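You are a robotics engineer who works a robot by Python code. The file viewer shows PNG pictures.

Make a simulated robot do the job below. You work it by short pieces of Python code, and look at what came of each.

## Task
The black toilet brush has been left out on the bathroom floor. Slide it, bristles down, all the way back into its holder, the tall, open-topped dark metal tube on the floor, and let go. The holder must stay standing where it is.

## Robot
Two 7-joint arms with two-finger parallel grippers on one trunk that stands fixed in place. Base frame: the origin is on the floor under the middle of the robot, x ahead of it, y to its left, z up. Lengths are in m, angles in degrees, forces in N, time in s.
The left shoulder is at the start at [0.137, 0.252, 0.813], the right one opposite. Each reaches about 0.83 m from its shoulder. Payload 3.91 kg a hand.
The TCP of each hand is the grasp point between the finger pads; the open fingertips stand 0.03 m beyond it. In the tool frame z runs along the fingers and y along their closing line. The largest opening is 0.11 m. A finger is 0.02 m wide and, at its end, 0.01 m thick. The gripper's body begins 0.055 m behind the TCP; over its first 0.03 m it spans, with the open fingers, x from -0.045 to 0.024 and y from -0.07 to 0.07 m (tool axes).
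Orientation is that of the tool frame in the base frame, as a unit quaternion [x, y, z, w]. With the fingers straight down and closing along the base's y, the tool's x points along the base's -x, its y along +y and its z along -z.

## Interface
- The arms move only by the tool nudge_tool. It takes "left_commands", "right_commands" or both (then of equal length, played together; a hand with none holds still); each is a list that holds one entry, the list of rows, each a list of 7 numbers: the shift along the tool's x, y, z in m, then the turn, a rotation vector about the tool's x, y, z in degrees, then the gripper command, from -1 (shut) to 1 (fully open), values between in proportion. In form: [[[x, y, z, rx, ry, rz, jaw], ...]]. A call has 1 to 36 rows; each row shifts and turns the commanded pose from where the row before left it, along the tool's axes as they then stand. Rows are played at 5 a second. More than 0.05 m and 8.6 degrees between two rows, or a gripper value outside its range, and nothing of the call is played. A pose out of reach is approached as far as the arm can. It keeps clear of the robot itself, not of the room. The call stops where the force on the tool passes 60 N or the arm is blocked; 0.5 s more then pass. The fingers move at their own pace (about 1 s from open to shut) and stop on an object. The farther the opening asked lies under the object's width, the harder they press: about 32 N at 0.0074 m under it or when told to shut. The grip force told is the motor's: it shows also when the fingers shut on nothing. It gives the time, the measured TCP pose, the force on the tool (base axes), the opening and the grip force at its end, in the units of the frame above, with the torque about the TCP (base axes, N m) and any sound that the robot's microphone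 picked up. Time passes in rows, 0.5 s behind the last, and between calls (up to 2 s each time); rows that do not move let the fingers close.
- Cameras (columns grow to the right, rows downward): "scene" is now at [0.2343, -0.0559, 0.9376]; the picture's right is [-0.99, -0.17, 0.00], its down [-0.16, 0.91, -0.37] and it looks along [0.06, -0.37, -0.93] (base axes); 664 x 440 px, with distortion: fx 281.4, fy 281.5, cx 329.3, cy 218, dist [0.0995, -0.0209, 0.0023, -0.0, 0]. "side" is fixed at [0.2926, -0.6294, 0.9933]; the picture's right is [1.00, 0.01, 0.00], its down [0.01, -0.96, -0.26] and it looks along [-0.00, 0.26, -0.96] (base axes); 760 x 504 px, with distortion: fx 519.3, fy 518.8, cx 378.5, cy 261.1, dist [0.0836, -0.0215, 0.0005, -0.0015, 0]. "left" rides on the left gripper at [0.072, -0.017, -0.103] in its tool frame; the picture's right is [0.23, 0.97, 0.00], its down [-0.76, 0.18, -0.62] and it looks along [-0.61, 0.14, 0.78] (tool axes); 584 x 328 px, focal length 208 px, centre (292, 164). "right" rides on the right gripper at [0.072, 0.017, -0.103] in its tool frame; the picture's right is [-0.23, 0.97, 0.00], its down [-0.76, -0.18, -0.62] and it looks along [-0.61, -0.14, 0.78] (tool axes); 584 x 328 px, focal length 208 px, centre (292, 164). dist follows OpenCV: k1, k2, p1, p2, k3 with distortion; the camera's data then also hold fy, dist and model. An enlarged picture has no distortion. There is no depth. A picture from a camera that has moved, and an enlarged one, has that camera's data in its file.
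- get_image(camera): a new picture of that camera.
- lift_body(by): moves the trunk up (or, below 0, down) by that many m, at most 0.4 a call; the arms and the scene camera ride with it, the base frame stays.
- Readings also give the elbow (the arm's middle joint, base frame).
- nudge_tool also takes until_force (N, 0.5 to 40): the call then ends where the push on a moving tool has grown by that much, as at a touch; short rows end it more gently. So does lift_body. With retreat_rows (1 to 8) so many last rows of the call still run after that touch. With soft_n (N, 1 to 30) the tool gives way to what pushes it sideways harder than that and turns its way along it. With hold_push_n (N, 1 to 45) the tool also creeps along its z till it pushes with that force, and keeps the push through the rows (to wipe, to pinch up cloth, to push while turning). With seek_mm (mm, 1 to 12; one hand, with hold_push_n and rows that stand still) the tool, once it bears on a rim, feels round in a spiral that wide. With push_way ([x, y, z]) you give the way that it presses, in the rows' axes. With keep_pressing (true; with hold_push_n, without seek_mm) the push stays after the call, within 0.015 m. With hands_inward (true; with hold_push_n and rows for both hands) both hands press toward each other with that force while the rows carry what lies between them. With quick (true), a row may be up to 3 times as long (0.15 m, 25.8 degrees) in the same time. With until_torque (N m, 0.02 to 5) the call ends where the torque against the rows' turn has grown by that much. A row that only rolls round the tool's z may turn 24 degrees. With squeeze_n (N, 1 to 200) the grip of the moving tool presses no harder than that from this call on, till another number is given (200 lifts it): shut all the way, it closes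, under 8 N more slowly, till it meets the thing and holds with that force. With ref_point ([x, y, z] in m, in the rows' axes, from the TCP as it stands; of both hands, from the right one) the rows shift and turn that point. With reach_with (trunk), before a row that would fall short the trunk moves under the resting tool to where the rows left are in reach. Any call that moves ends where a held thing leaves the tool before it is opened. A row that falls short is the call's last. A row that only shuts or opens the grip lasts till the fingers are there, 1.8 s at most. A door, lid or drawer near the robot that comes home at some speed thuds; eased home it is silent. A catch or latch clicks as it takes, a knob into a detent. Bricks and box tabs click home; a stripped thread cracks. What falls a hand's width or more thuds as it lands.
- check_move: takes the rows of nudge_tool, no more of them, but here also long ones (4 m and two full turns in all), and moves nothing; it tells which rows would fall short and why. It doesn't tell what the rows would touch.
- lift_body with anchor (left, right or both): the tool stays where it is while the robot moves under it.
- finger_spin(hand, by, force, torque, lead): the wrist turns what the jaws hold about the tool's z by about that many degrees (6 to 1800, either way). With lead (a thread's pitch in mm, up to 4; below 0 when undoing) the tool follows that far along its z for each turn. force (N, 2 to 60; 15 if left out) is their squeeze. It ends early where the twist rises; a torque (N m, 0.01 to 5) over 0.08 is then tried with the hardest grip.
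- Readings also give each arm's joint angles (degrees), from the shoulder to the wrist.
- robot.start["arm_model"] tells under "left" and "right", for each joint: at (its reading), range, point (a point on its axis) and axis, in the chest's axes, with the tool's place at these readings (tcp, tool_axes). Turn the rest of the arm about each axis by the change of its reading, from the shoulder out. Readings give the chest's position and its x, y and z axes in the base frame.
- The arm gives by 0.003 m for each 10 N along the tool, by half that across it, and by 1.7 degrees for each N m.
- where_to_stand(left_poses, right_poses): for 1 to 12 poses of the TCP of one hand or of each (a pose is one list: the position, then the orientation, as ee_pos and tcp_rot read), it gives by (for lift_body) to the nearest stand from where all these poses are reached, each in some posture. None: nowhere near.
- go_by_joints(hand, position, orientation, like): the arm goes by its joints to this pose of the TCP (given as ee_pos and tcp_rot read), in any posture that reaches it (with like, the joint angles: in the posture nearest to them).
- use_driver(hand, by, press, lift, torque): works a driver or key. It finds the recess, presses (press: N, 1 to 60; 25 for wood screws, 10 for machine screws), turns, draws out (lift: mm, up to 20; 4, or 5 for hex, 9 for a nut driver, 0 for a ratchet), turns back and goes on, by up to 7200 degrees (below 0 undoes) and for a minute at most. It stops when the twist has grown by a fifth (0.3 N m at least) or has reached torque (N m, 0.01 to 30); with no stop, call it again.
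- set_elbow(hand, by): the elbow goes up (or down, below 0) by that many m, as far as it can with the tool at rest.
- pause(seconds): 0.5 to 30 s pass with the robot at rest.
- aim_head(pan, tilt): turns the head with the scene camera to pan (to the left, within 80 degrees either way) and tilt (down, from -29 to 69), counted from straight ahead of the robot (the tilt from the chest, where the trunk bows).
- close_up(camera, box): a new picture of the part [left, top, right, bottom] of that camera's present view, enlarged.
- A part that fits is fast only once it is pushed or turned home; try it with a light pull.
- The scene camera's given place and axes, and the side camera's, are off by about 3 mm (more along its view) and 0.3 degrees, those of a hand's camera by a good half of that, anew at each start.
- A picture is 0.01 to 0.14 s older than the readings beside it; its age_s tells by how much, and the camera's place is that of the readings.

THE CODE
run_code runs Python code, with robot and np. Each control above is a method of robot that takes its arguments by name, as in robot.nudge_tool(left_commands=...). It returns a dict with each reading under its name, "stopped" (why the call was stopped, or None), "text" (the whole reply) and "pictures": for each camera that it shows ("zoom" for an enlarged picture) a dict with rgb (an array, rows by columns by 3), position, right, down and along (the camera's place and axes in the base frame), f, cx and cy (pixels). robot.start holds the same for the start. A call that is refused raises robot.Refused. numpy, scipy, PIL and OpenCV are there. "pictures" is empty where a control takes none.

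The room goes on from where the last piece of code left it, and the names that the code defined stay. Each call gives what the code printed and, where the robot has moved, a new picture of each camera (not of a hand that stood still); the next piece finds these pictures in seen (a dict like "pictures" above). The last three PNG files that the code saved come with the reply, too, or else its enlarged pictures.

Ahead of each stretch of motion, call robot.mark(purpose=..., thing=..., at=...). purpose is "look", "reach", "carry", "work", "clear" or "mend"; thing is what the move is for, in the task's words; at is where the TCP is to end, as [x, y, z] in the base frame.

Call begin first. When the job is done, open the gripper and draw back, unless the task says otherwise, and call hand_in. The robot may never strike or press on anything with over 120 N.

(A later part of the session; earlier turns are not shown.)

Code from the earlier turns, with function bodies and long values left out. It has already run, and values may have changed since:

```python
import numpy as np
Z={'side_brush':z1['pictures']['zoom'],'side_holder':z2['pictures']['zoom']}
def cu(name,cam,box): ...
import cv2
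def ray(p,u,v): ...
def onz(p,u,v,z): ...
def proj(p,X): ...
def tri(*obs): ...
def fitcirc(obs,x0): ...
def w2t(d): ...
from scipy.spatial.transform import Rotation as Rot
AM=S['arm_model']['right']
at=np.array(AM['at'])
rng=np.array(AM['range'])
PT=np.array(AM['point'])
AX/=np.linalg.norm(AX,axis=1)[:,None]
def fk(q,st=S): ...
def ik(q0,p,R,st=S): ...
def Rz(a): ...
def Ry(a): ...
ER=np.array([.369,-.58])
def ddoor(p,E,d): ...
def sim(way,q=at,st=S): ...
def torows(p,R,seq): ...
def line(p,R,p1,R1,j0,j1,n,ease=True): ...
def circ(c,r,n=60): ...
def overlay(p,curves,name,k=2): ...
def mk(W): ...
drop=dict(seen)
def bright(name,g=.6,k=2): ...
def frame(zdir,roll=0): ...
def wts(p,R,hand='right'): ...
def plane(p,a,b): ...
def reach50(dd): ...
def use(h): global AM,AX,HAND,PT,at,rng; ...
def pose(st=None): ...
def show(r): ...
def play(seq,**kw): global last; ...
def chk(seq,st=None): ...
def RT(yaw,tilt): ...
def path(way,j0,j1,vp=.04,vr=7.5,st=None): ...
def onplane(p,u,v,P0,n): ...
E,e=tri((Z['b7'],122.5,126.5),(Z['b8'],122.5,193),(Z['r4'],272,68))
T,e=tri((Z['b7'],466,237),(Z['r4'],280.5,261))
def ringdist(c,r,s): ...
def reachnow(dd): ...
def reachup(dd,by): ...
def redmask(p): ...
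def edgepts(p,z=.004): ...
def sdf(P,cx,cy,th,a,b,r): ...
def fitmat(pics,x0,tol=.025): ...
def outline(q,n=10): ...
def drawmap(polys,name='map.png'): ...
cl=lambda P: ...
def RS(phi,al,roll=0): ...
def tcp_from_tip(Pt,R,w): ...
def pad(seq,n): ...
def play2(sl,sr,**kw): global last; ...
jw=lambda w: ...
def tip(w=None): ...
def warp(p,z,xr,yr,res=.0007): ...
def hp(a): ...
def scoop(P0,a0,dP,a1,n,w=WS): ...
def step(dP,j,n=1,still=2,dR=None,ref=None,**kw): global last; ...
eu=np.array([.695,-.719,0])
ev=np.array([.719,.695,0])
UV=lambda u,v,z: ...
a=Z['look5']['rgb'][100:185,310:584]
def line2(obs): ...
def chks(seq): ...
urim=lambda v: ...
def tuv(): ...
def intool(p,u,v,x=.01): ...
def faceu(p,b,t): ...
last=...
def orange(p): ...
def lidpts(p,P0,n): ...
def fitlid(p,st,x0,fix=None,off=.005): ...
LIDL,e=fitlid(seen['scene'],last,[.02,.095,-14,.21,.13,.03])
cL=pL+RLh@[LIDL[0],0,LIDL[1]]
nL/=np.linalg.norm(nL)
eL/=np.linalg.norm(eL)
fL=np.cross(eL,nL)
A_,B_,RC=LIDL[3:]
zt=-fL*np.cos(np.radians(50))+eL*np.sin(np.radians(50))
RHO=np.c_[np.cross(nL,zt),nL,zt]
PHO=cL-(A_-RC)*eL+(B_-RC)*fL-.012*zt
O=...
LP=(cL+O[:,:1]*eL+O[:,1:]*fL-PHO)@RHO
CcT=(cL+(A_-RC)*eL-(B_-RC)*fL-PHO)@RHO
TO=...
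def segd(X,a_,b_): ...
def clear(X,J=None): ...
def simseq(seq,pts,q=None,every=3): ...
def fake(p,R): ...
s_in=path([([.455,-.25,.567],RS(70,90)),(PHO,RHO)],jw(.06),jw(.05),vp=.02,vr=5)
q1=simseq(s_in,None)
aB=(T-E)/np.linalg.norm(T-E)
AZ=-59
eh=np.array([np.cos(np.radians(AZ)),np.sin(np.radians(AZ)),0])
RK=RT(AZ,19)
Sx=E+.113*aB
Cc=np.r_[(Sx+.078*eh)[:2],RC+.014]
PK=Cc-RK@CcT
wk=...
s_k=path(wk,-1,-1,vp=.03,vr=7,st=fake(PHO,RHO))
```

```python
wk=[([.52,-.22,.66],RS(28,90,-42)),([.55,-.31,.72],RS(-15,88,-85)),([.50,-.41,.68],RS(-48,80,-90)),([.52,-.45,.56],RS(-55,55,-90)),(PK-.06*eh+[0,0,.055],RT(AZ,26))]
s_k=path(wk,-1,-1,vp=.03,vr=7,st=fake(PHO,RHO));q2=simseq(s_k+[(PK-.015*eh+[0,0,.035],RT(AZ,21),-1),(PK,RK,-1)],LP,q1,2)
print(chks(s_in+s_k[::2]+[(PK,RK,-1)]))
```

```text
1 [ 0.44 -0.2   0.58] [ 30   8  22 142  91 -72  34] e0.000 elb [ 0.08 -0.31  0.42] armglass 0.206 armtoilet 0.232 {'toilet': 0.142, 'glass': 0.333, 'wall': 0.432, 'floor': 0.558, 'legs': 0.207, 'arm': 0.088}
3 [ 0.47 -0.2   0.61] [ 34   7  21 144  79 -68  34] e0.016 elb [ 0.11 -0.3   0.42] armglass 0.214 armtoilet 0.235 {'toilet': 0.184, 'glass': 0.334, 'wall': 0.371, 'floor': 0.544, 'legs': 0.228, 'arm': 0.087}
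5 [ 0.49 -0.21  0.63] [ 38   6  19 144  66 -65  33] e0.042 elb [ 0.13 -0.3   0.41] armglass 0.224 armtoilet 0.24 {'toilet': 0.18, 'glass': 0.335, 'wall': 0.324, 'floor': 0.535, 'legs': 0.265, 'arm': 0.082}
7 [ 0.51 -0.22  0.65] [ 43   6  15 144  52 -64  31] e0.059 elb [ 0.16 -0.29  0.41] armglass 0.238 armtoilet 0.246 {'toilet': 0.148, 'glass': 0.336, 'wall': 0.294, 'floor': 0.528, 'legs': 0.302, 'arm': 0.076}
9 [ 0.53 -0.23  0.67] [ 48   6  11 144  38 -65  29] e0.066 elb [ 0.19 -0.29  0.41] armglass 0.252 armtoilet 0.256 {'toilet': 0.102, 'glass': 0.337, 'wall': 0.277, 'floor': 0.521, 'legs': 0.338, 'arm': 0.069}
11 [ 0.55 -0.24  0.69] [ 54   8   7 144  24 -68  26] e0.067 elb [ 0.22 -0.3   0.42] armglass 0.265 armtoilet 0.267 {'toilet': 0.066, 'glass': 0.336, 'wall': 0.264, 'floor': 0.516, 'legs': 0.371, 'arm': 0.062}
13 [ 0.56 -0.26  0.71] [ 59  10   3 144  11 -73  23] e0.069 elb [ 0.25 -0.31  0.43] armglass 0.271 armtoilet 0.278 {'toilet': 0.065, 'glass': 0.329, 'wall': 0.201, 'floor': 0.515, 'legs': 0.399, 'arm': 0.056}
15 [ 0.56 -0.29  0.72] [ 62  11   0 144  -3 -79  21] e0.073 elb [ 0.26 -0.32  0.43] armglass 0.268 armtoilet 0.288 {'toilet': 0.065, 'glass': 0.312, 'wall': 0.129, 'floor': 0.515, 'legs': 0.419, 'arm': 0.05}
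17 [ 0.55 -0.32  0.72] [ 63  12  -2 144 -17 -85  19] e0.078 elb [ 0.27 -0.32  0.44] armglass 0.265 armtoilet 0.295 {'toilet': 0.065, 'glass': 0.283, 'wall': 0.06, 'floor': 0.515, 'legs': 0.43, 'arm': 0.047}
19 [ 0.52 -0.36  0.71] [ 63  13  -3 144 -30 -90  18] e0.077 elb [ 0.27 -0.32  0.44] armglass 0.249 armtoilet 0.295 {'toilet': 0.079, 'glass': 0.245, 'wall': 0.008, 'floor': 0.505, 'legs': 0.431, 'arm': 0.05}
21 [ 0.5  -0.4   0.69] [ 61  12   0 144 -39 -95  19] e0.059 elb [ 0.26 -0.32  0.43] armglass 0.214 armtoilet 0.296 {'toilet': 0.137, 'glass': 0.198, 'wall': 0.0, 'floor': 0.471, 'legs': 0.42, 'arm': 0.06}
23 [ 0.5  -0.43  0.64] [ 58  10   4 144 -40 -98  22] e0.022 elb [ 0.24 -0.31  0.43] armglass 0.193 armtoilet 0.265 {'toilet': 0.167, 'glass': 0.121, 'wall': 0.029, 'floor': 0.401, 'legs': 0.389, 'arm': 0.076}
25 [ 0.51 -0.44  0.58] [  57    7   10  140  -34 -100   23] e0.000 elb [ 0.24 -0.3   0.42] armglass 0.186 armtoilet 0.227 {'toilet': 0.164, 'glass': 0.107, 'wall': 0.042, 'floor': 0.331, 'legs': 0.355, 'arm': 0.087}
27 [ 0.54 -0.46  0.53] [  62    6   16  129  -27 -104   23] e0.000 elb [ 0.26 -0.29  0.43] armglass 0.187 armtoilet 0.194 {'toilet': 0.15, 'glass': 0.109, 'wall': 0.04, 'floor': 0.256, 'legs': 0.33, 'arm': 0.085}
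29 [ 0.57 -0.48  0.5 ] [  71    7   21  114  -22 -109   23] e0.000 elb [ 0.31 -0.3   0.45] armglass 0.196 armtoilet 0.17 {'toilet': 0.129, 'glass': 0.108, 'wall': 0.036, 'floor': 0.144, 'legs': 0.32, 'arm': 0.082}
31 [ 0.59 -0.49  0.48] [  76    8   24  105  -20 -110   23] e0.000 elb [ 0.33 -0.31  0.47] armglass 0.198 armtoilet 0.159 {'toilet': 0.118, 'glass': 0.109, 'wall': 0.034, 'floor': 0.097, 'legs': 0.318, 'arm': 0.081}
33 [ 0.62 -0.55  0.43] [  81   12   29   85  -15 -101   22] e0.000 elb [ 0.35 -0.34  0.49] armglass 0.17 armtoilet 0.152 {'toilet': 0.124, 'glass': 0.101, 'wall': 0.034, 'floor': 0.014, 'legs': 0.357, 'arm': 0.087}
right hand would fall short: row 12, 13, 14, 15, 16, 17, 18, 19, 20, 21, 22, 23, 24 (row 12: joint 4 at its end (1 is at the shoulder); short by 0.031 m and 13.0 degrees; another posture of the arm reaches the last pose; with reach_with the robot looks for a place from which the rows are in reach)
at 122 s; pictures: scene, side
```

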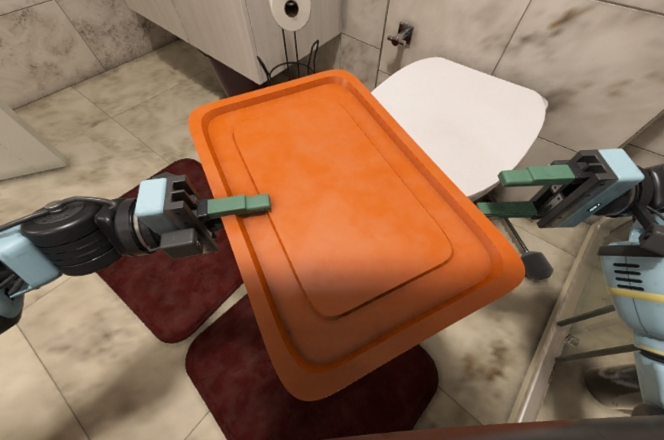

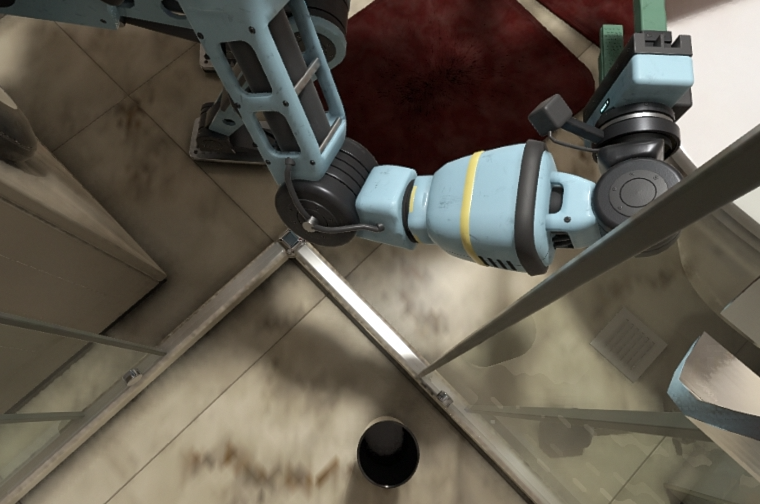

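```python
import time
def rod(ax,t):
    x,y,z=ax;K=np.array([[0,-z,y],[z,0,-x],[-y,x,0]]);return np.eye(3)+np.sin(t)*K+(1-np.cos(t))*K@K
def fk2(q,st):
    R=np.array(st['chest axes']).T;t=np.array(st['chest position']);pts=np.zeros((7,3));axs=np.zeros((7,3));dq=np.radians(q-at)
    for i in range(7):
        pts[i]=R@PT[i]+t;axs[i]=R@AX[i];R=R@rod(AX[i],dq[i]);t=pts[i]-R@PT[i]
    return R@np.array(AM['tcp'])+t,R@np.array(AM['tool_axes']).T,pts,axs
def ik2(q,p,R,st,it=3):
    for _ in range(it):
        p0,R0_,pts,axs=fk2(q,st);D=R@R0_.T;e=np.r_[p-p0,.15*np.array([D[2,1]-D[1,2],D[0,2]-D[2,0],D[1,0]-D[0,1]])]
        J=np.vstack([np.cross(axs,p0-pts).T,.3*axs.T]);q=q+np.degrees(J.T@np.linalg.solve(J@J.T+1e-5*np.eye(6),e))
    return q,pts
LP2=LP[::2]
def evalpath(wk,q,st0,tail=[]):
    seq=path(wk,-1,-1,vp=.05,vr=11,st=st0)+tail;c=0.02*len(seq)
    for p,R,j in seq:
        qn,J=ik2(q,p,R,last);c+=((np.abs(qn-q)/15)**2).sum()*.02;q=qn
        c+=((np.maximum(0,np.maximum(rng[:,0]+6-q,q-rng[:,1]+6))/4)**2).sum()
        o=clear(p+LP2@R.T,J)
        for k_,m_ in (('toilet',.075),('glass',.07),('wall',.05),('legs',.08),('arm',.06)):c+=(max(0,m_-o[k_])/.02)**2
        c+=(max(0,.17-segd(J[3:4],[.23,-.11,.3],[-.2,-.11,.45])[0])/.02)**2+(max(0,.13-ddoor(J[3],ER,[.9,-1]))/.02)**2
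    return c
def mkw(x):return [(x[i,:3],RS(*x[i,3:])) for i in range(len(x))]+[(PK-.06*eh+[0,0,.055],RT(AZ+1.5,26))]
x=np.array([[.56,-.22,.65,28,97,-42],[.60,-.30,.72,-15,105,-85],[.52,-.42,.66,-48,98,-90],[.52,-.45,.54,-55,58,-90]])
st0=fake(PHO,RHO);best=evalpath(mkw(x),q1,st0);print(best);t0=time.time();rs=np.random.default_rng(0);n=0
while time.time()-t0<45:
    y=x+rs.normal(size=x.shape)*[.012,.012,.012,4,4,6]*(rs.random(x.shape)<.3);c=evalpath(mkw(y),q1,st0);n+=1
    if c<best:best,x=c,y
print(n,best);print(np.round(x,3));XK=x;wk=mkw(x)
s_k=path(wk,-1,-1,vp=.03,vr=7,st=st0);q2=simseq(s_k+[(PK-.015*eh+[0,0,.035],RT(AZ,21),-1),(PK,RK,-1)],LP,q1,3)
print(chks(s_in+s_k[::2]+[(PK,RK,-1)]))
```

```text
118.87990871596118
2042 3.6282396893400928
[[  0.64   -0.258   0.674  43.258  83.482 -24.115]
 [  0.605  -0.314   0.758 -21.676 110.406 -95.679]
 [  0.521  -0.316   0.628 -46.844 120.228 -93.582]
 [  0.531  -0.474   0.552 -58.271  54.588 -89.045]]
2 [ 0.48 -0.21  0.59] [ 39  12  21 136  90 -73  38] e0.000 elb [ 0.13 -0.33  0.42] armglass 0.189 armtoilet 0.206 {'toilet': 0.146, 'glass': 0.332, 'wall': 0.4, 'floor': 0.567, 'legs': 0.234, 'arm': 0.088}
5 [ 0.56 -0.23  0.62] [ 54  17  17 128  82 -71  41] e0.000 elb [ 0.22 -0.36  0.43] armglass 0.185 armtoilet 0.194 {'toilet': 0.184, 'glass': 0.343, 'wall': 0.303, 'floor': 0.571, 'legs': 0.293, 'arm': 0.088}
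8 [ 0.63 -0.26  0.67] [ 68  21  12 120  72 -69  40] e0.000 elb [ 0.29 -0.38  0.46] armglass 0.179 armtoilet 0.225 {'toilet': 0.156, 'glass': 0.364, 'wall': 0.208, 'floor': 0.575, 'legs': 0.369, 'arm': 0.088}
11 [ 0.68 -0.28  0.72] [ 79  25   7 117  57 -68  39] e0.000 elb [ 0.34 -0.4   0.5 ] armglass 0.167 armtoilet 0.272 {'toilet': 0.126, 'glass': 0.376, 'wall': 0.141, 'floor': 0.576, 'legs': 0.447, 'arm': 0.088}
14 [ 0.69 -0.3   0.77] [ 84  28   1 120  41 -68  37] e0.000 elb [ 0.35 -0.41  0.53] armglass 0.152 armtoilet 0.281 {'toilet': 0.133, 'glass': 0.374, 'wall': 0.121, 'floor': 0.583, 'legs': 0.506, 'arm': 0.088}
17 [ 0.68 -0.31  0.79] [ 85  30  -3 126  22 -69  36] e0.000 elb [ 0.35 -0.42  0.53] armglass 0.145 armtoilet 0.288 {'toilet': 0.148, 'glass': 0.362, 'wall': 0.087, 'floor': 0.598, 'legs': 0.552, 'arm': 0.088}
20 [ 0.65 -0.31  0.8 ] [ 81  30  -8 132  -1 -68  34] e0.000 elb [ 0.34 -0.41  0.52] armglass 0.152 armtoilet 0.289 {'toilet': 0.167, 'glass': 0.345, 'wall': 0.055, 'floor': 0.617, 'legs': 0.557, 'arm': 0.088}
23 [ 0.61 -0.31  0.77] [ 69  26 -13 137 -34 -62  35] e0.000 elb [ 0.29 -0.39  0.47] armglass 0.192 armtoilet 0.279 {'toilet': 0.17, 'glass': 0.326, 'wall': 0.063, 'floor': 0.62, 'legs': 0.511, 'arm': 0.088}
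26 [ 0.56 -0.31  0.7 ] [ 51  17 -17 134 -77 -54  52] e0.000 elb [ 0.2  -0.34  0.42] armglass 0.28 armtoilet 0.229 {'toilet': 0.135, 'glass': 0.304, 'wall': 0.108, 'floor': 0.584, 'legs': 0.43, 'arm': 0.088}
29 [ 0.52 -0.32  0.62] [  41   13  -19  128 -100  -65   69] e0.000 elb [ 0.15 -0.32  0.41] armglass 0.295 armtoilet 0.189 {'toilet': 0.107, 'glass': 0.244, 'wall': 0.124, 'floor': 0.51, 'legs': 0.356, 'arm': 0.088}
32 [ 0.5  -0.37  0.58] [ 38   7 -11 133 -85 -69  61] e0.000 elb [ 0.13 -0.29  0.41] armglass 0.248 armtoilet 0.194 {'toilet': 0.14, 'glass': 0.13, 'wall': 0.046, 'floor': 0.414, 'legs': 0.347, 'arm': 0.088}
35 [ 0.5  -0.42  0.57] [ 45   3   1 138 -58 -77  41] e0.000 elb [ 0.17 -0.27  0.41] armglass 0.205 armtoilet 0.205 {'toilet': 0.159, 'glass': 0.08, 'wall': 0.067, 'floor': 0.351, 'legs': 0.373, 'arm': 0.088}
38 [ 0.52 -0.46  0.56] [ 58   3  14 134 -37 -93  25] e0.000 elb [ 0.24 -0.28  0.42] armglass 0.179 armtoilet 0.211 {'toilet': 0.164, 'glass': 0.071, 'wall': 0.071, 'floor': 0.308, 'legs': 0.374, 'arm': 0.088}
41 [ 0.56 -0.49  0.52] [  70    4   22  120  -26 -105   19] e0.000 elb [ 0.3  -0.29  0.45] armglass 0.184 armtoilet 0.19 {'toilet': 0.145, 'glass': 0.091, 'wall': 0.05, 'floor': 0.203, 'legs': 0.34, 'arm': 0.085}
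44 [ 0.59 -0.49  0.48] [  77    5   26  106  -22 -109   18] e0.000 elb [ 0.34 -0.3   0.47] armglass 0.199 armtoilet 0.16 {'toilet': 0.121, 'glass': 0.119, 'wall': 0.025, 'floor': 0.097, 'legs': 0.318, 'arm': 0.082}
46 [ 0.62 -0.55  0.43] [  82   10   32   85  -18 -101   19] e0.000 elb [ 0.36 -0.33  0.49] armglass 0.176 armtoilet 0.152 {'toilet': 0.124, 'glass': 0.101, 'wall': 0.034, 'floor': 0.014, 'legs': 0.357, 'arm': 0.087}
every row is in reach
at 122 s; pictures: scene, side
```

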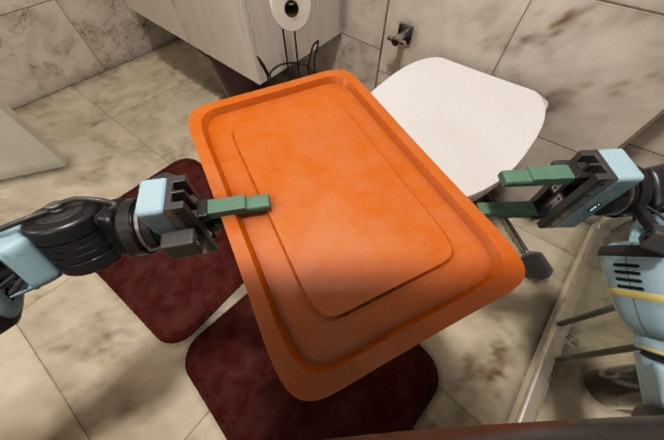

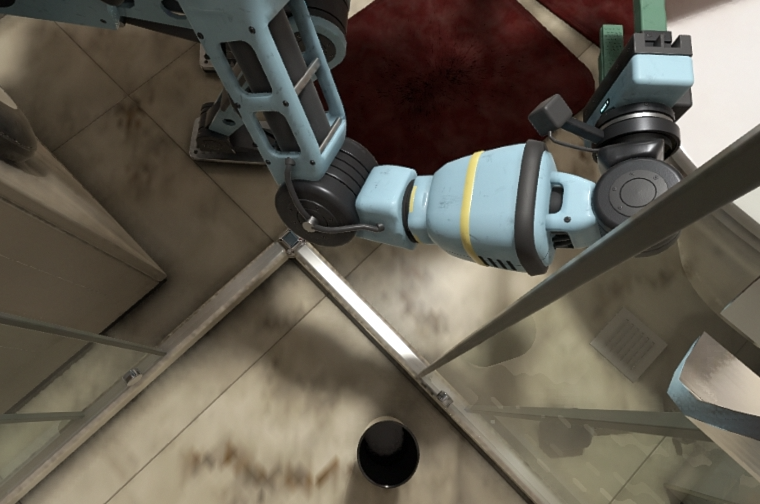

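```python
use('right')
robot.mark(purpose='mend',thing='box lid, as an aid to reach the brush',at=PHO.tolist())
r=play(s_in)
```

```text
stopped None
time 124.4
right_ee_pos [0.4329, -0.198, 0.5664]
right_tcp_rot [0.169, 0.688, 0.685, 0.173]
right_contact_force [-0.1, 0.2, -0.6]
right_ft_torque [0.0, -0.02, -0.01]
right_grip_width 0.0511
right_finger_force 0.1
right_joint angles [29.0, 8.3, 22.6, 138.9, 97.0, -74.9, 34.3]
right_elbow [0.0773, -0.3115, 0.4202]
chest position [0.1407, -0.0001, 0.7562]
trunk travel left (down, up) [0.0, 0.515]
["right joints allow a turn about the tool's z of: [140.0, -200.0]"]
at 124 s; pictures: scene, right, side
```

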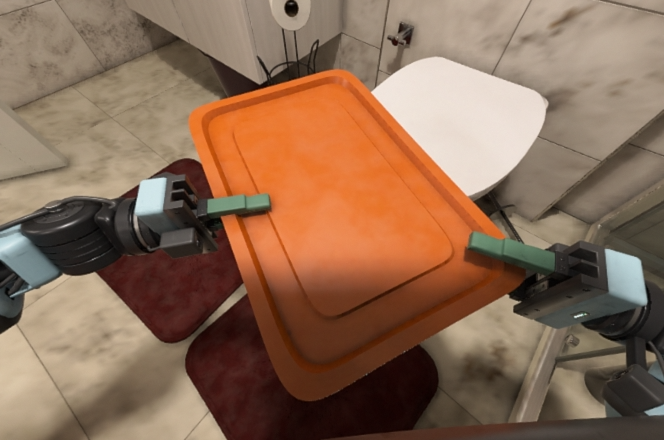

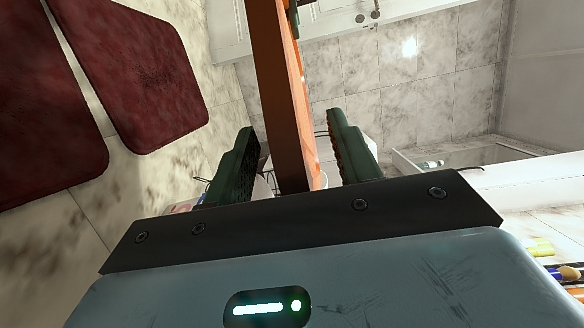

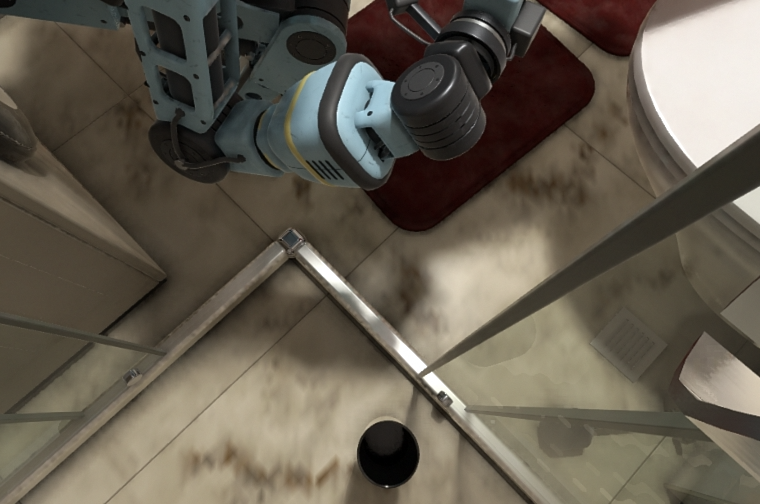

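```python
use('right');F=step([0,0,.001],jw(.022),1,0);F=step([0,0,0],-1,1,2);print(last['right_grip_width'],last['right_finger_force']);HO=last
if .008<last['right_grip_width']<.016:
    use('left');F=step([0,0,0],jw(.06),1,0)
    p_,R_=pose();r=play(path([(p_-.07*R_[:,2]+[.01,0,0],R_),(p_-.12*R_[:,2]+[.04,0,0],R_)],jw(.06),jw(.06),vp=.025))
    use('right');show(last)
```

```text
None tip [ 0.4476 -0.1715  0.5565] F [-0.2 -1.3 -0.1] push 1.3 tq [0.0, -0.02, 0.03] left [0.2, -0.3, -1.8] [0.5284, 0.0821, 0.5711] []
None tip [ 0.4477 -0.1715  0.5625] F [0.2 0.2 0.8] push -0.2 tq [0.21, -0.06, 0.02] left [0.4, -0.7, -3.0] [0.5283, 0.082, 0.5709] []
0.0107 31.3
None tip [0.5319 0.052  0.5414] F [ 0.3  0.4 -0.4] push -0.5 tq [0.01, 0.01, 0.0] left [0.3, 0.4, -0.4] [0.5286, 0.082, 0.5714] []
stopped None
time 128.7
left_ee_pos [0.5548, 0.1993, 0.5695]
left_tcp_rot [0.705, 0.035, 0.039, 0.708]
left_contact_force [-0.2, -0.6, -0.9]
left_ft_torque [0.01, 0.02, 0.01]
left_grip_width 0.0603
left_finger_force 0.1
left_joint angles [102.3, 67.3, -76.6, 104.6, -3.4, 47.9, -21.4]
left_elbow [0.2873, 0.5493, 0.657]
chest position [0.1406, -0.0002, 0.7566]
trunk travel left (down, up) [0.0, 0.515]
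["left joints allow a turn about the tool's z of: [200.0, -220.0]"]
stopped None
time 128.7
right_ee_pos [0.4342, -0.1982, 0.5667]
right_tcp_rot [0.17, 0.692, 0.681, 0.171]
right_contact_force [0.6, -0.7, 0.3]
right_ft_torque [-0.32, 0.24, -0.01]
right_grip_width 0.0107
right_finger_force 31.6
right_joint angles [29.2, 8.8, 22.5, 139.2, 96.4, -74.9, 35.2]
right_elbow [0.0769, -0.3138, 0.4208]
chest position [0.1406, -0.0002, 0.7566]
trunk travel left (down, up) [0.0, 0.515]
["left joints allow a turn about the tool's z of: [200.0, -220.0]"]
at 129 s; pictures: scene, right, left, side
```

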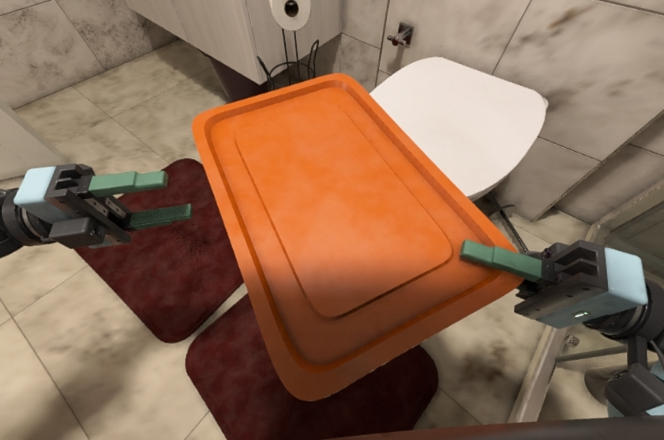

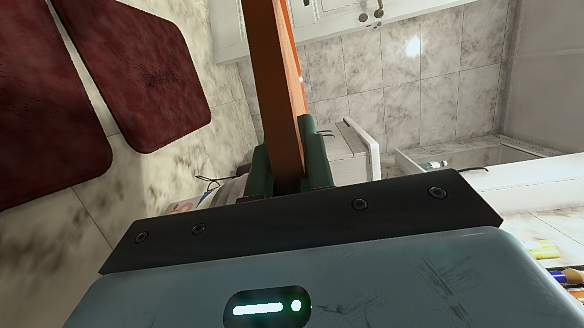

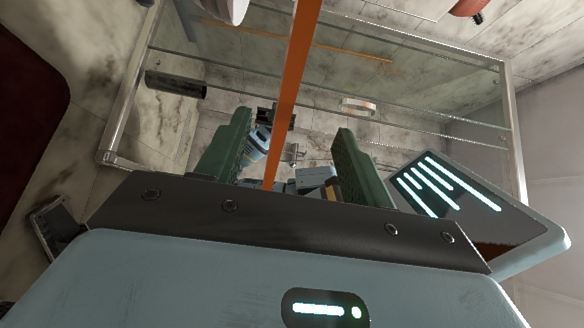

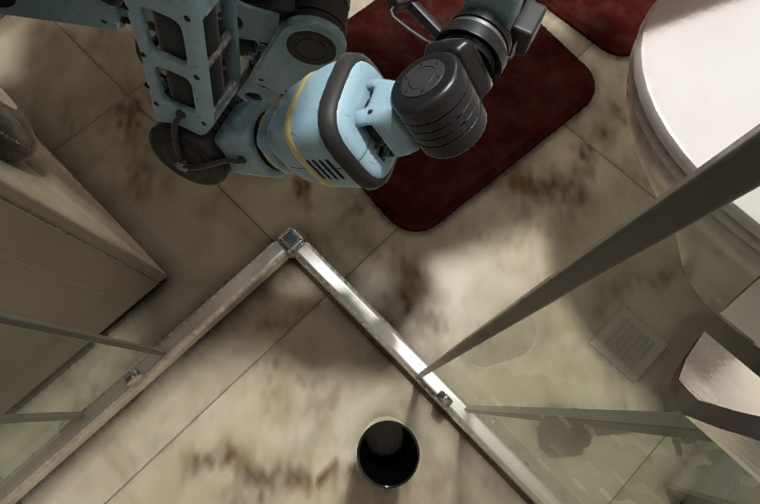

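```python
Z['lidR0']=seen['right'];HO2=last
s_k=path(wk,-1,-1,vp=.03,vr=7);print(len(s_k))
robot.mark(purpose='mend',thing='black toilet brush',at=PK.tolist())
r=play(s_k[:16])
```

```text
44
stopped None
time 132.6
right_ee_pos [0.6814, -0.3064, 0.7845]
right_tcp_rot [0.085, 0.721, 0.222, 0.651]
right_contact_force [-0.3, 1.0, -1.4]
right_ft_torque [-0.05, 0.4, -0.03]
right_grip_width 0.0107
right_finger_force 32.0
right_joint angles [84.5, 29.2, 0.5, 123.6, 32.2, -68.3, 36.6]
right_elbow [0.3528, -0.4114, 0.5301]
chest position [0.1407, -0.0001, 0.7562]
trunk travel left (down, up) [0.0, 0.515]
["right joints allow a turn about the tool's z of: [140.0, -270.0]"]
at 133 s; pictures: scene, right, side
```

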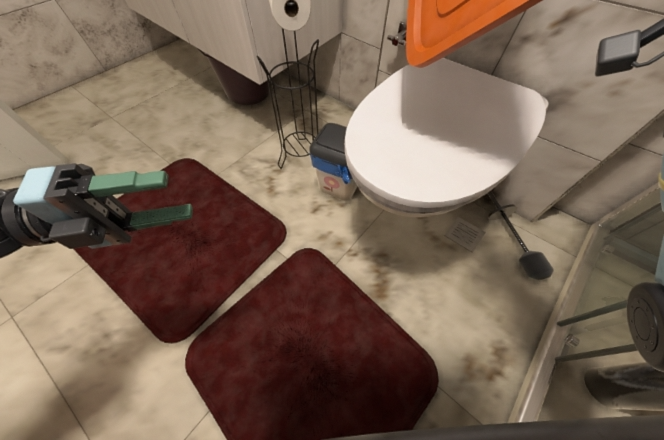

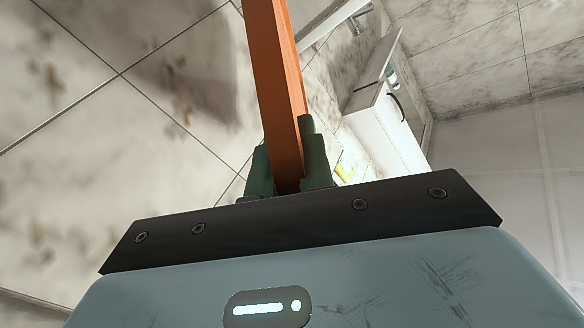

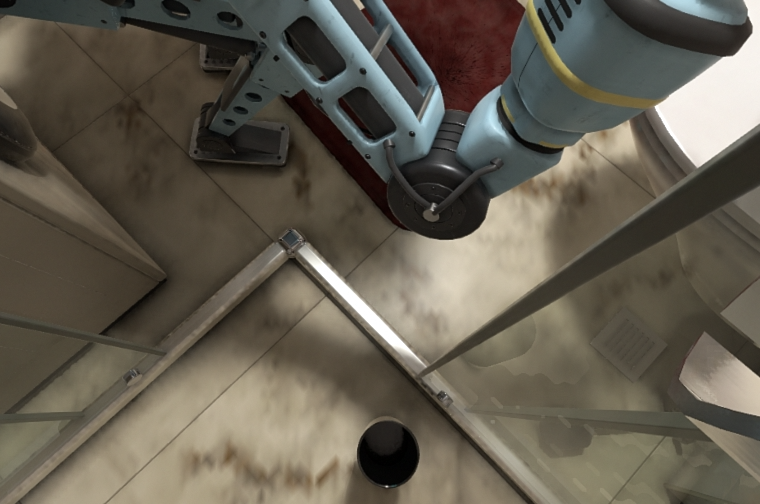

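```python
def playb(base,seq,**kw):
    global last
    last=robot.nudge_tool(**{HAND+'_commands':[torows(base[0],base[1],seq)]},**kw);show(last)
    p,R=pose();print('err',np.round(p-seq[-1][0],4),np.round(np.degrees(Rot.from_matrix(R@seq[-1][1].T).as_rotvec()),1));return last
p_,R_=pose();overlay(seen['scene'],[p_+LP@R_.T],'ov.png',1)
uv=proj(seen['scene'],p_+LP@R_.T);uv=uv[(uv[:,0]>0)&(uv[:,0]<664)&(uv[:,1]>0)&(uv[:,1]<440)];low=uv[np.argmax(uv[:,1])];print(low)
if np.linalg.norm(low-[416,66])<12:
    r=playb(s_k[15],s_k[16:39])
```

```text
[419.00071127  63.40101874]
stopped None
time 138.2
right_ee_pos [0.5299, -0.4745, 0.5511]
right_tcp_rot [0.444, 0.772, -0.21, 0.404]
right_contact_force [0.1, -0.6, -3.0]
right_ft_torque [0.33, 0.2, 0.02]
right_grip_width 0.0107
right_finger_force 31.6
right_joint angles [60.3, 4.7, 16.8, 131.9, -31.2, -97.8, 24.5]
right_elbow [0.2565, -0.29, 0.4255]
chest position [0.1407, -0.0002, 0.7567]
trunk travel left (down, up) [0.0, 0.515]
["right joints allow a turn about the tool's z of: [80.0, -280.0]"]
err [-0.0022 -0.0001  0.0001] [ 0.5 -1.1  0. ]
at 138 s; pictures: scene, right, side, ov.png
```

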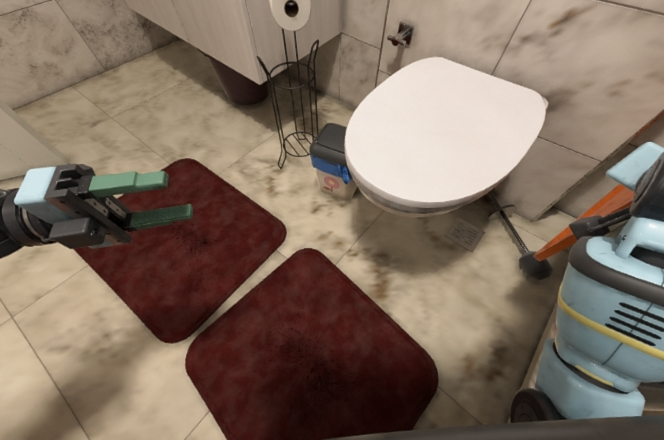

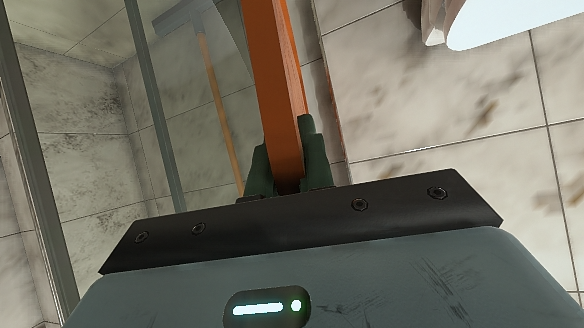

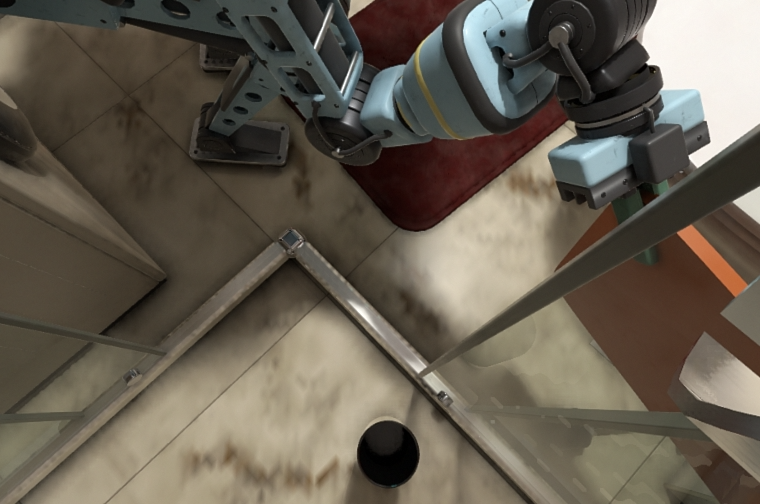

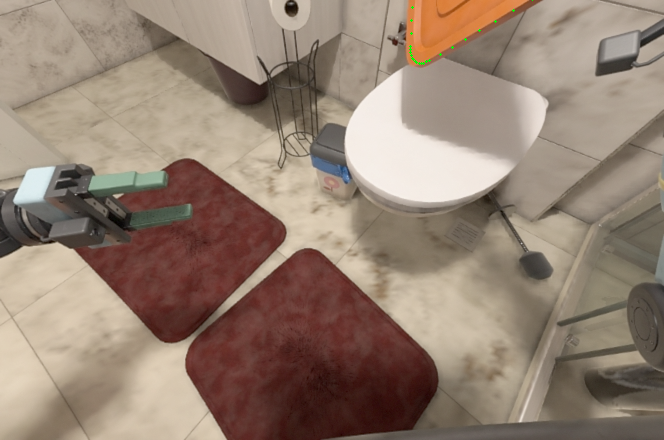

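```python
p_,R_=pose();overlay(seen['side'],[p_+LP@R_.T],'ov0.png',1)
w2=[(PK-.05*eh+[0,0,.065],RT(AZ,29)),(PK+[0,0,.045],RK)]
s2=path(w2,-1,-1,vp=.02,vr=4,st=fake(*s_k[38][:2]));simseq(s2,LP,None,2)
if min(clear(p+LP@R.T)['wall'] for p,R,j in s2)>.025:
    r=playb(s_k[38],s2)
    p_,R_=pose();cu('k1','scene',[470,170,620,300]);overlay(Z['k1'],[p_+LP@R_.T,np.linspace(E,T,12)],'ov1.png',1)
    cu('k2','side',[510,330,760,504]);overlay(Z['k2'],[p_+LP@R_.T,np.linspace(E,T,12)],'ov2.png',1)
```

```text
1 [ 0.54 -0.48  0.54] [  63    5   17  128  -31 -101   23] e0.000 elb [ 0.27 -0.29  0.43] armglass 0.183 armtoilet 0.2 {'toilet': 0.153, 'glass': 0.082, 'wall': 0.06, 'floor': 0.285, 'legs': 0.357, 'arm': 0.087}
3 [ 0.56 -0.48  0.52] [  68    5   19  121  -28 -104   22] e0.000 elb [ 0.3  -0.29  0.44] armglass 0.194 armtoilet 0.183 {'toilet': 0.137, 'glass': 0.095, 'wall': 0.047, 'floor': 0.218, 'legs': 0.344, 'arm': 0.085}
5 [ 0.58 -0.49  0.51] [  73    6   22  112  -25 -107   22] e0.000 elb [ 0.32 -0.3   0.46] armglass 0.199 armtoilet 0.17 {'toilet': 0.125, 'glass': 0.103, 'wall': 0.037, 'floor': 0.156, 'legs': 0.337, 'arm': 0.083}
7 [ 0.6  -0.51  0.49] [  79    8   26  101  -21 -108   20] e0.000 elb [ 0.35 -0.31  0.48] armglass 0.193 armtoilet 0.164 {'toilet': 0.121, 'glass': 0.105, 'wall': 0.033, 'floor': 0.102, 'legs': 0.341, 'arm': 0.083}
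9 [ 0.62 -0.54  0.48] [  84   12   29   90  -18 -108   19] e0.000 elb [ 0.37 -0.33  0.5 ] armglass 0.178 armtoilet 0.166 {'toilet': 0.123, 'glass': 0.102, 'wall': 0.033, 'floor': 0.065, 'legs': 0.351, 'arm': 0.083}
10 [ 0.62 -0.55  0.47] [  85   12   29   87  -18 -107   19] e0.000 elb [ 0.37 -0.34  0.5 ] armglass 0.175 armtoilet 0.167 {'toilet': 0.124, 'glass': 0.101, 'wall': 0.034, 'floor': 0.059, 'legs': 0.353, 'arm': 0.083}
stopped None
time 140.9
right_ee_pos [0.6183, -0.5462, 0.4762]
right_tcp_rot [0.487, 0.857, -0.074, 0.15]
right_contact_force [0.1, -0.5, -1.7]
right_ft_torque [0.2, 0.16, -0.03]
right_grip_width 0.0107
right_finger_force 32.3
right_joint angles [84.2, 12.0, 30.2, 88.8, -17.2, -107.2, 18.9]
right_elbow [0.366, -0.3357, 0.4983]
chest position [0.1406, -0.0002, 0.7567]
trunk travel left (down, up) [0.0, 0.515]
["right joints allow a turn about the tool's z of: [180.0, -240.0]"]
err [-0.0017  0.0002  0.0016] [ 0.4 -1.1 -0. ]
k1 {'position': array([ 0.3143, -0.0061,  0.8754]), 'right': array([-8.730e-02, -9.962e-01, -1.000e-04]), 'down': array([-0.8443,  0.0741, -0.5308]), 'along': array([ 0.5287, -0.0463, -0.8475]), 'f': 980.9, 'cx': -377.7, 'cy': 163.8, 'age_s': 0.038, 'rgb': (441, 664, 3)}
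k2 {'position': array([ 0.2926, -0.6294,  0.9933]), 'right': array([1.    , 0.0059, 0.    ]), 'down': array([ 0.0057, -0.9649, -0.2625]), 'along': array([-0.0015,  0.2625, -0.9649]), 'f': 1526.7, 'cx': -351.8, 'cy': -195.5, 'age_s': 0.076, 'rgb': (505, 760, 3)}
at 141 s; pictures: scene, right, side, ov1.png, k2.png, ov2.png
```

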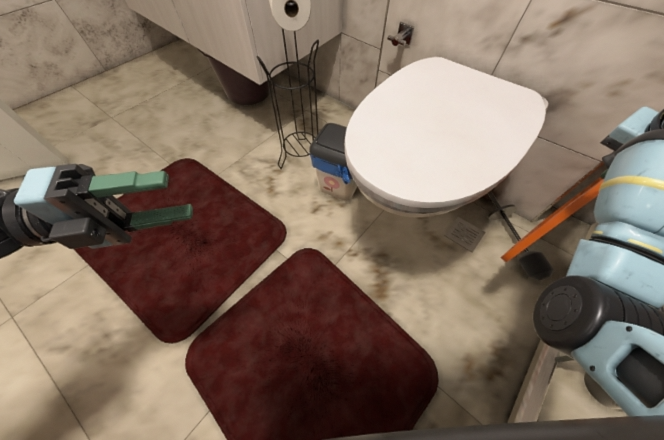

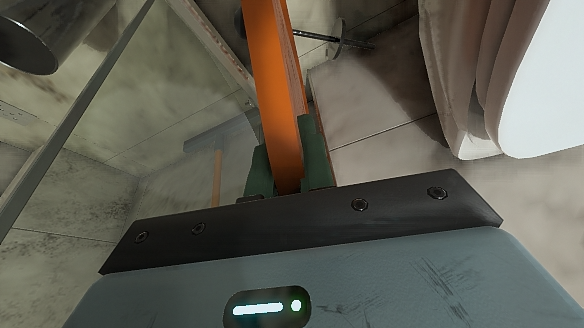

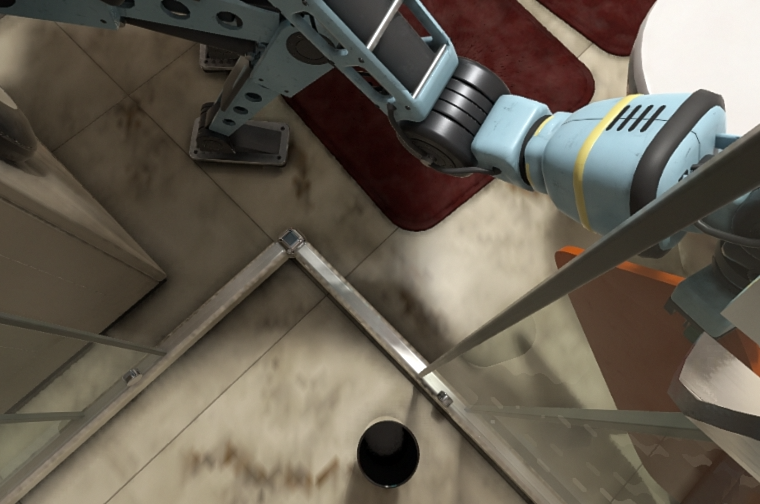

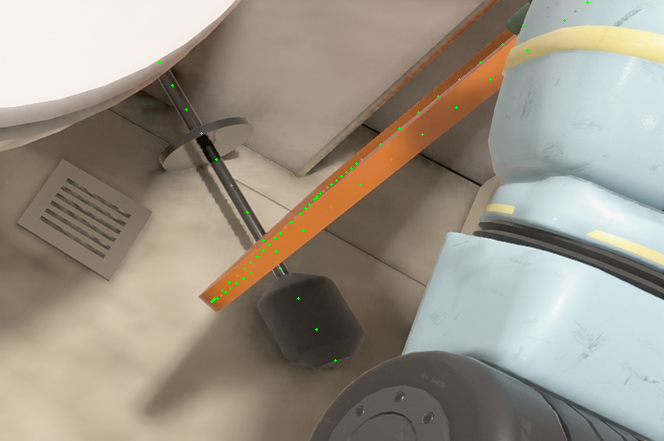

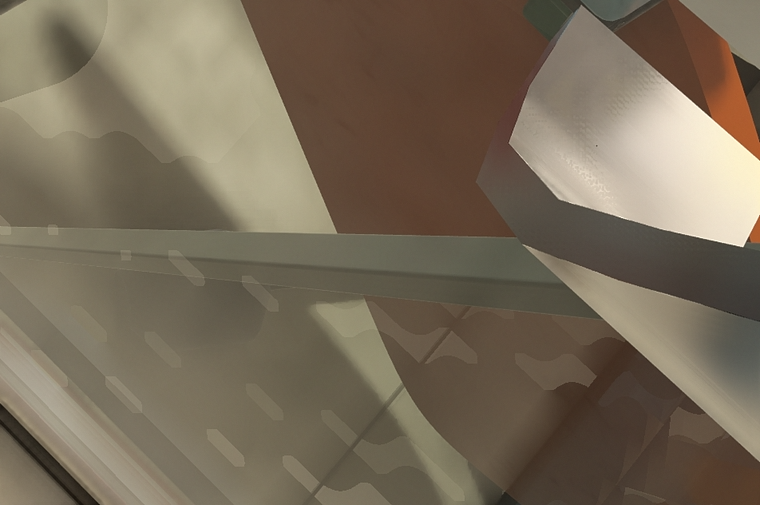

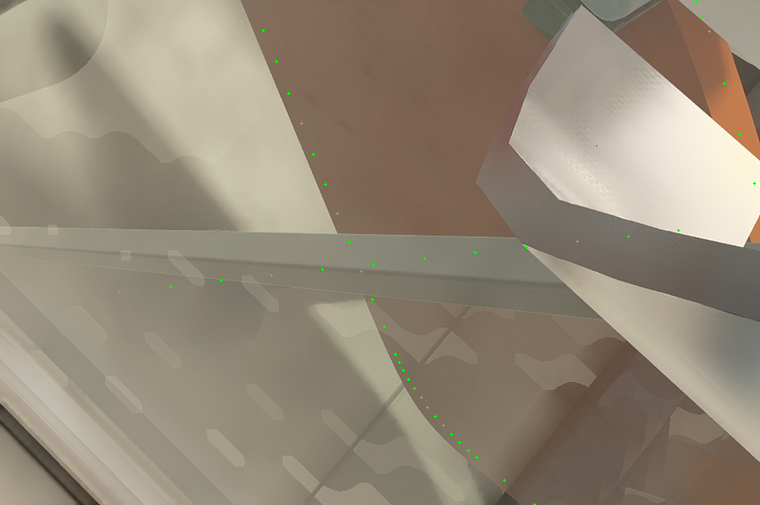

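```python
print('after the slip: head',tri((drop['right'],321,94),(drop['side'],440,247)),'tip',tri((drop['right'],350,173),(drop['side'],476,173)))
hm=onz(Z['now_side'],541,346,.033);lm=onz(Z['now_side'],643,312,.0435);print(hm,lm)
d1=(lm-hm)[:2];tt=np.linalg.solve(np.c_[aB[:2],-d1],(hm-E)[:2]);CA=E[:2]+tt[0]*aB[:2];print('apex',CA,tt[0])
psi0=np.degrees(np.arctan2(aB[1],aB[0]));rad=-tt[0]+.113
def rakepose(Sxy,az,tilt,gap=0,zc=RC+.012):
    be=np.radians(50-tilt);h=(RC+.005+gap-(zc-.037)*np.cos(be))/np.sin(be);e_=np.array([np.cos(np.radians(az)),np.sin(np.radians(az))])
    R=RT(az,tilt);return np.r_[np.array(Sxy)+h*e_,zc]-R@CcT,R
Sp=lambda psi,dr=0:CA+(rad+dr)*np.array([np.cos(np.radians(psi)),np.sin(np.radians(psi))])
for t1 in (30,19,5):
    print('end tilt',t1)
    wr_=[rakepose(Sp(psi0),AZ,19,.006)]+[rakepose(Sp(psi0+f*(40-psi0)),AZ+f*7,19+f*(t1-19)) for f in (.15,.4,.7,1)]+[rakepose(Sp(40,-d_),AZ+7,t1) for d_ in (.08,.17)]
    sq=[];b=s2[-1]
    for p,R in wr_:sq+=line(b[0],b[1],p,R,-1,-1,3,False);b=(p,R)
    simseq(sq,LP,None,3);print(chks(sq)[:200])
```

```text
after the slip: head (array([ 0.40981151, -0.3384819 ,  0.03337757]), [np.float64(0.0008531395270738139), np.float64(0.0008531395270739388)]) tip (array([ 0.41197735, -0.33796079,  0.38698974]), [np.float64(0.009834064768141422), np.float64(0.009834064768141443)])
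[ 0.58779482 -0.52653246  0.033     ] [ 0.77160229 -0.46377675  0.0435    ]
apex [-0.02649868 -0.73626511] -0.6045338382059597
end tilt 30
2 [ 0.62 -0.54  0.43] [  81   11   31   85  -17 -101   21] e0.000 elb [ 0.35 -0.33  0.49] armglass 0.175 armtoilet 0.15 {'toilet': 0.123, 'glass': 0.102, 'wall': 0.033, 'floor': 0.012, 'legs': 0.354, 'arm': 0.087}
5 [ 0.6  -0.47  0.42] [  73    2   26  100  -21 -105   23] e0.000 elb [ 0.32 -0.28  0.45] armglass 0.22 armtoilet 0.114 {'toilet': 0.099, 'glass': 0.145, 'wall': 0.006, 'floor': 0.012, 'legs': 0.292, 'arm': 0.085}
8 [ 0.56 -0.36  0.41] [  62  -10   15  115  -29 -105   29] e0.000 elb [ 0.26 -0.2   0.43] armglass 0.275 armtoilet 0.079 {'toilet': 0.074, 'glass': 0.202, 'wall': 0.076, 'floor': 0.012, 'legs': 0.21, 'arm': 0.084}
11 [ 0.49 -0.24  0.4 ] [  45  -21   -4  125  -43 -101   37] e0.000 elb [ 0.17 -0.13  0.43] armglass 0.357 armtoilet 0.128 {'toilet': 0.055, 'glass': 0.251, 'wall': 0.196, 'floor': 0.012, 'legs': 0.124, 'arm': 0.086}
14 [ 0.41 -0.13  0.38] [ 25 -23 -28 127 -58 -95  53] e0.000 elb [ 0.06 -0.11  0.45] armglass 0.383 armtoilet 0.231 {'toilet': 0.05, 'glass': 0.278, 'wall': 0.32, 'floor': 0.012, 'legs': 0.052, 'arm': 0.088}
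17 [ 0.35 -0.18  0.38] [ 13 -15 -28 139 -54 -93  53] e0.000 elb [-0.   -0.15  0.47] armglass 0.383 armtoilet 0.277 {'toilet': 0.13, 'glass': 0.199, 'wall': 0.325, 'floor': 0.012, 'legs': -0.012, 'arm': 0.088}
20 [ 0.28 -0.24  0.38] [ -3  -5 -22 144 -46 -86  57] e0.051 elb [-0.08 -0.21  0.51] armglass 0.361 armtoilet 0.343 {'toilet': 0.219, 'glass': 0.109, 'wall': 0.335, 'floor': 0.012, 'legs': -0.018, 'arm': 0.067}
right hand would fall short: row 19, 20, 21 (row 19: joint 4, 6, 7 at its end (1 is at the shoulder); short by 0.007 m and 0.0 degrees; the last pose is in reach with the trunk moved by 0.1 m; with re
end tilt 19
2 [ 0.62 -0.54  0.43] [  81   11   31   85  -17 -101   21] e0.000 elb [ 0.35 -0.33  0.49] armglass 0.175 armtoilet 0.15 {'toilet': 0.123, 'glass': 0.102, 'wall': 0.033, 'floor': 0.012, 'legs': 0.354, 'arm': 0.087}
5 [ 0.6  -0.47  0.43] [  76    3   27   98  -20 -106   23] e0.000 elb [ 0.33 -0.28  0.46] armglass 0.215 armtoilet 0.117 {'toilet': 0.099, 'glass': 0.144, 'wall': 0.006, 'floor': 0.012, 'legs': 0.293, 'arm': 0.084}
8 [ 0.57 -0.37  0.43] [  68   -7   18  112  -26 -111   26] e0.000 elb [ 0.3  -0.22  0.44] armglass 0.268 armtoilet 0.079 {'toilet': 0.074, 'glass': 0.201, 'wall': 0.07, 'floor': 0.012, 'legs': 0.21, 'arm': 0.08}
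11 [ 0.51 -0.26  0.43] [  56  -18    3  125  -36 -114   31] e0.000 elb [ 0.23 -0.15  0.43] armglass 0.334 armtoilet 0.108 {'toilet': 0.055, 'glass': 0.25, 'wall': 0.188, 'floor': 0.012, 'legs': 0.116, 'arm': 0.077}
14 [ 0.44 -0.16  0.43] [  39  -23  -19  133  -47 -114   40] e0.000 elb [ 0.14 -0.11  0.44] armglass 0.383 armtoilet 0.192 {'toilet': 0.05, 'glass': 0.278, 'wall': 0.312, 'floor': 0.012, 'legs': 0.046, 'arm': 0.076}
17 [ 0.37 -0.21  0.43] [  29  -18  -16  144  -42 -114   36] e0.019 elb [ 0.08 -0.14  0.44] armglass 0.361 armtoilet 0.246 {'toilet': 0.13, 'glass': 0.198, 'wall': 0.317, 'floor': 0.012, 'legs': -0.023, 'arm': 0.068}
20 [ 0.3  -0.27  0.43] [  11  -12   -7  144  -30 -109   35] e0.126 elb [-0.01 -0.18  0.46] armglass 0.315 armtoilet 0.313 {'toilet': 0.219, 'glass': 0.108, 'wall': 0.327, 'floor': 0.012, 'legs': -0.036, 'arm': 0.021}
right hand would fall short: row 18, 19, 20, 21 (row 18: joint 4 at its end (1 is at the shoulder); short by 0.019 m and 0.0 degrees; the last pose is in reach with the trunk moved by 0.1 m; with reac
end tilt 5
2 [ 0.62 -0.54  0.43] [  81   11   31   85  -17 -101   21] e0.000 elb [ 0.35 -0.33  0.49] armglass 0.175 armtoilet 0.15 {'toilet': 0.123, 'glass': 0.102, 'wall': 0.033, 'floor': 0.012, 'legs': 0.354, 'arm': 0.087}
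5 [ 0.61 -0.48  0.43] [  78    5   27   95  -19 -108   22] e0.000 elb [ 0.35 -0.29  0.47] armglass 0.209 armtoilet 0.121 {'toilet': 0.099, 'glass': 0.144, 'wall': 0.007, 'floor': 0.012, 'legs': 0.296, 'arm': 0.083}
8 [ 0.59 -0.4   0.45] [  76   -6   25  105  -27 -115   20] e0.003 elb [ 0.34 -0.23  0.46] armglass 0.261 armtoilet 0.092 {'toilet': 0.074, 'glass': 0.199, 'wall': 0.061, 'floor': 0.012, 'legs': 0.218, 'arm': 0.076}
11 [ 0.54 -0.31  0.46] [  75  -23   25  117  -44 -115   11] e0.029 elb [ 0.32 -0.13  0.48] armglass 0.304 armtoilet 0.096 {'toilet': 0.056, 'glass': 0.247, 'wall': 0.171, 'floor': 0.012, 'legs': 0.129, 'arm': 0.069}
14 [ 0.49 -0.23  0.47] [  65  -23   11  129  -50 -115   12] e0.131 elb [ 0.28 -0.13  0.46] armglass 0.333 armtoilet 0.142 {'toilet': 0.05, 'glass': 0.275, 'wall': 0.286, 'floor': 0.012, 'legs': 0.054, 'arm': 0.048}
17 [ 0.42 -0.28  0.47] [  64  -23   20  142  -54 -115   -5] e0.151 elb [ 0.27 -0.13  0.45] armglass 0.274 armtoilet 0.197 {'toilet': 0.13, 'glass': 0.195, 'wall': 0.291, 'floor': 0.012, 'legs': -0.007, 'arm': 0.04}
20 [ 0.36 -0.34  0.47] [  70  -23   44  144  -53 -115  -28] e0.128 elb [ 0.3  -0.14  0.46] armglass 0.198 armtoilet 0.272 {'toilet': 0.219, 'glass': 0.105, 'wall': 0.302, 'floor': 0.012, 'legs': -0.01, 'arm': 0.026}
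right hand would fall short: row 20, 21 (row 20: joint 4 at its end (1 is at the shoulder); short by 0.03 m and 0.0 degrees; the last pose is in reach with the trunk moved by 0.1 m; with reach_with th
at 141 s; pictures: scene, side
```

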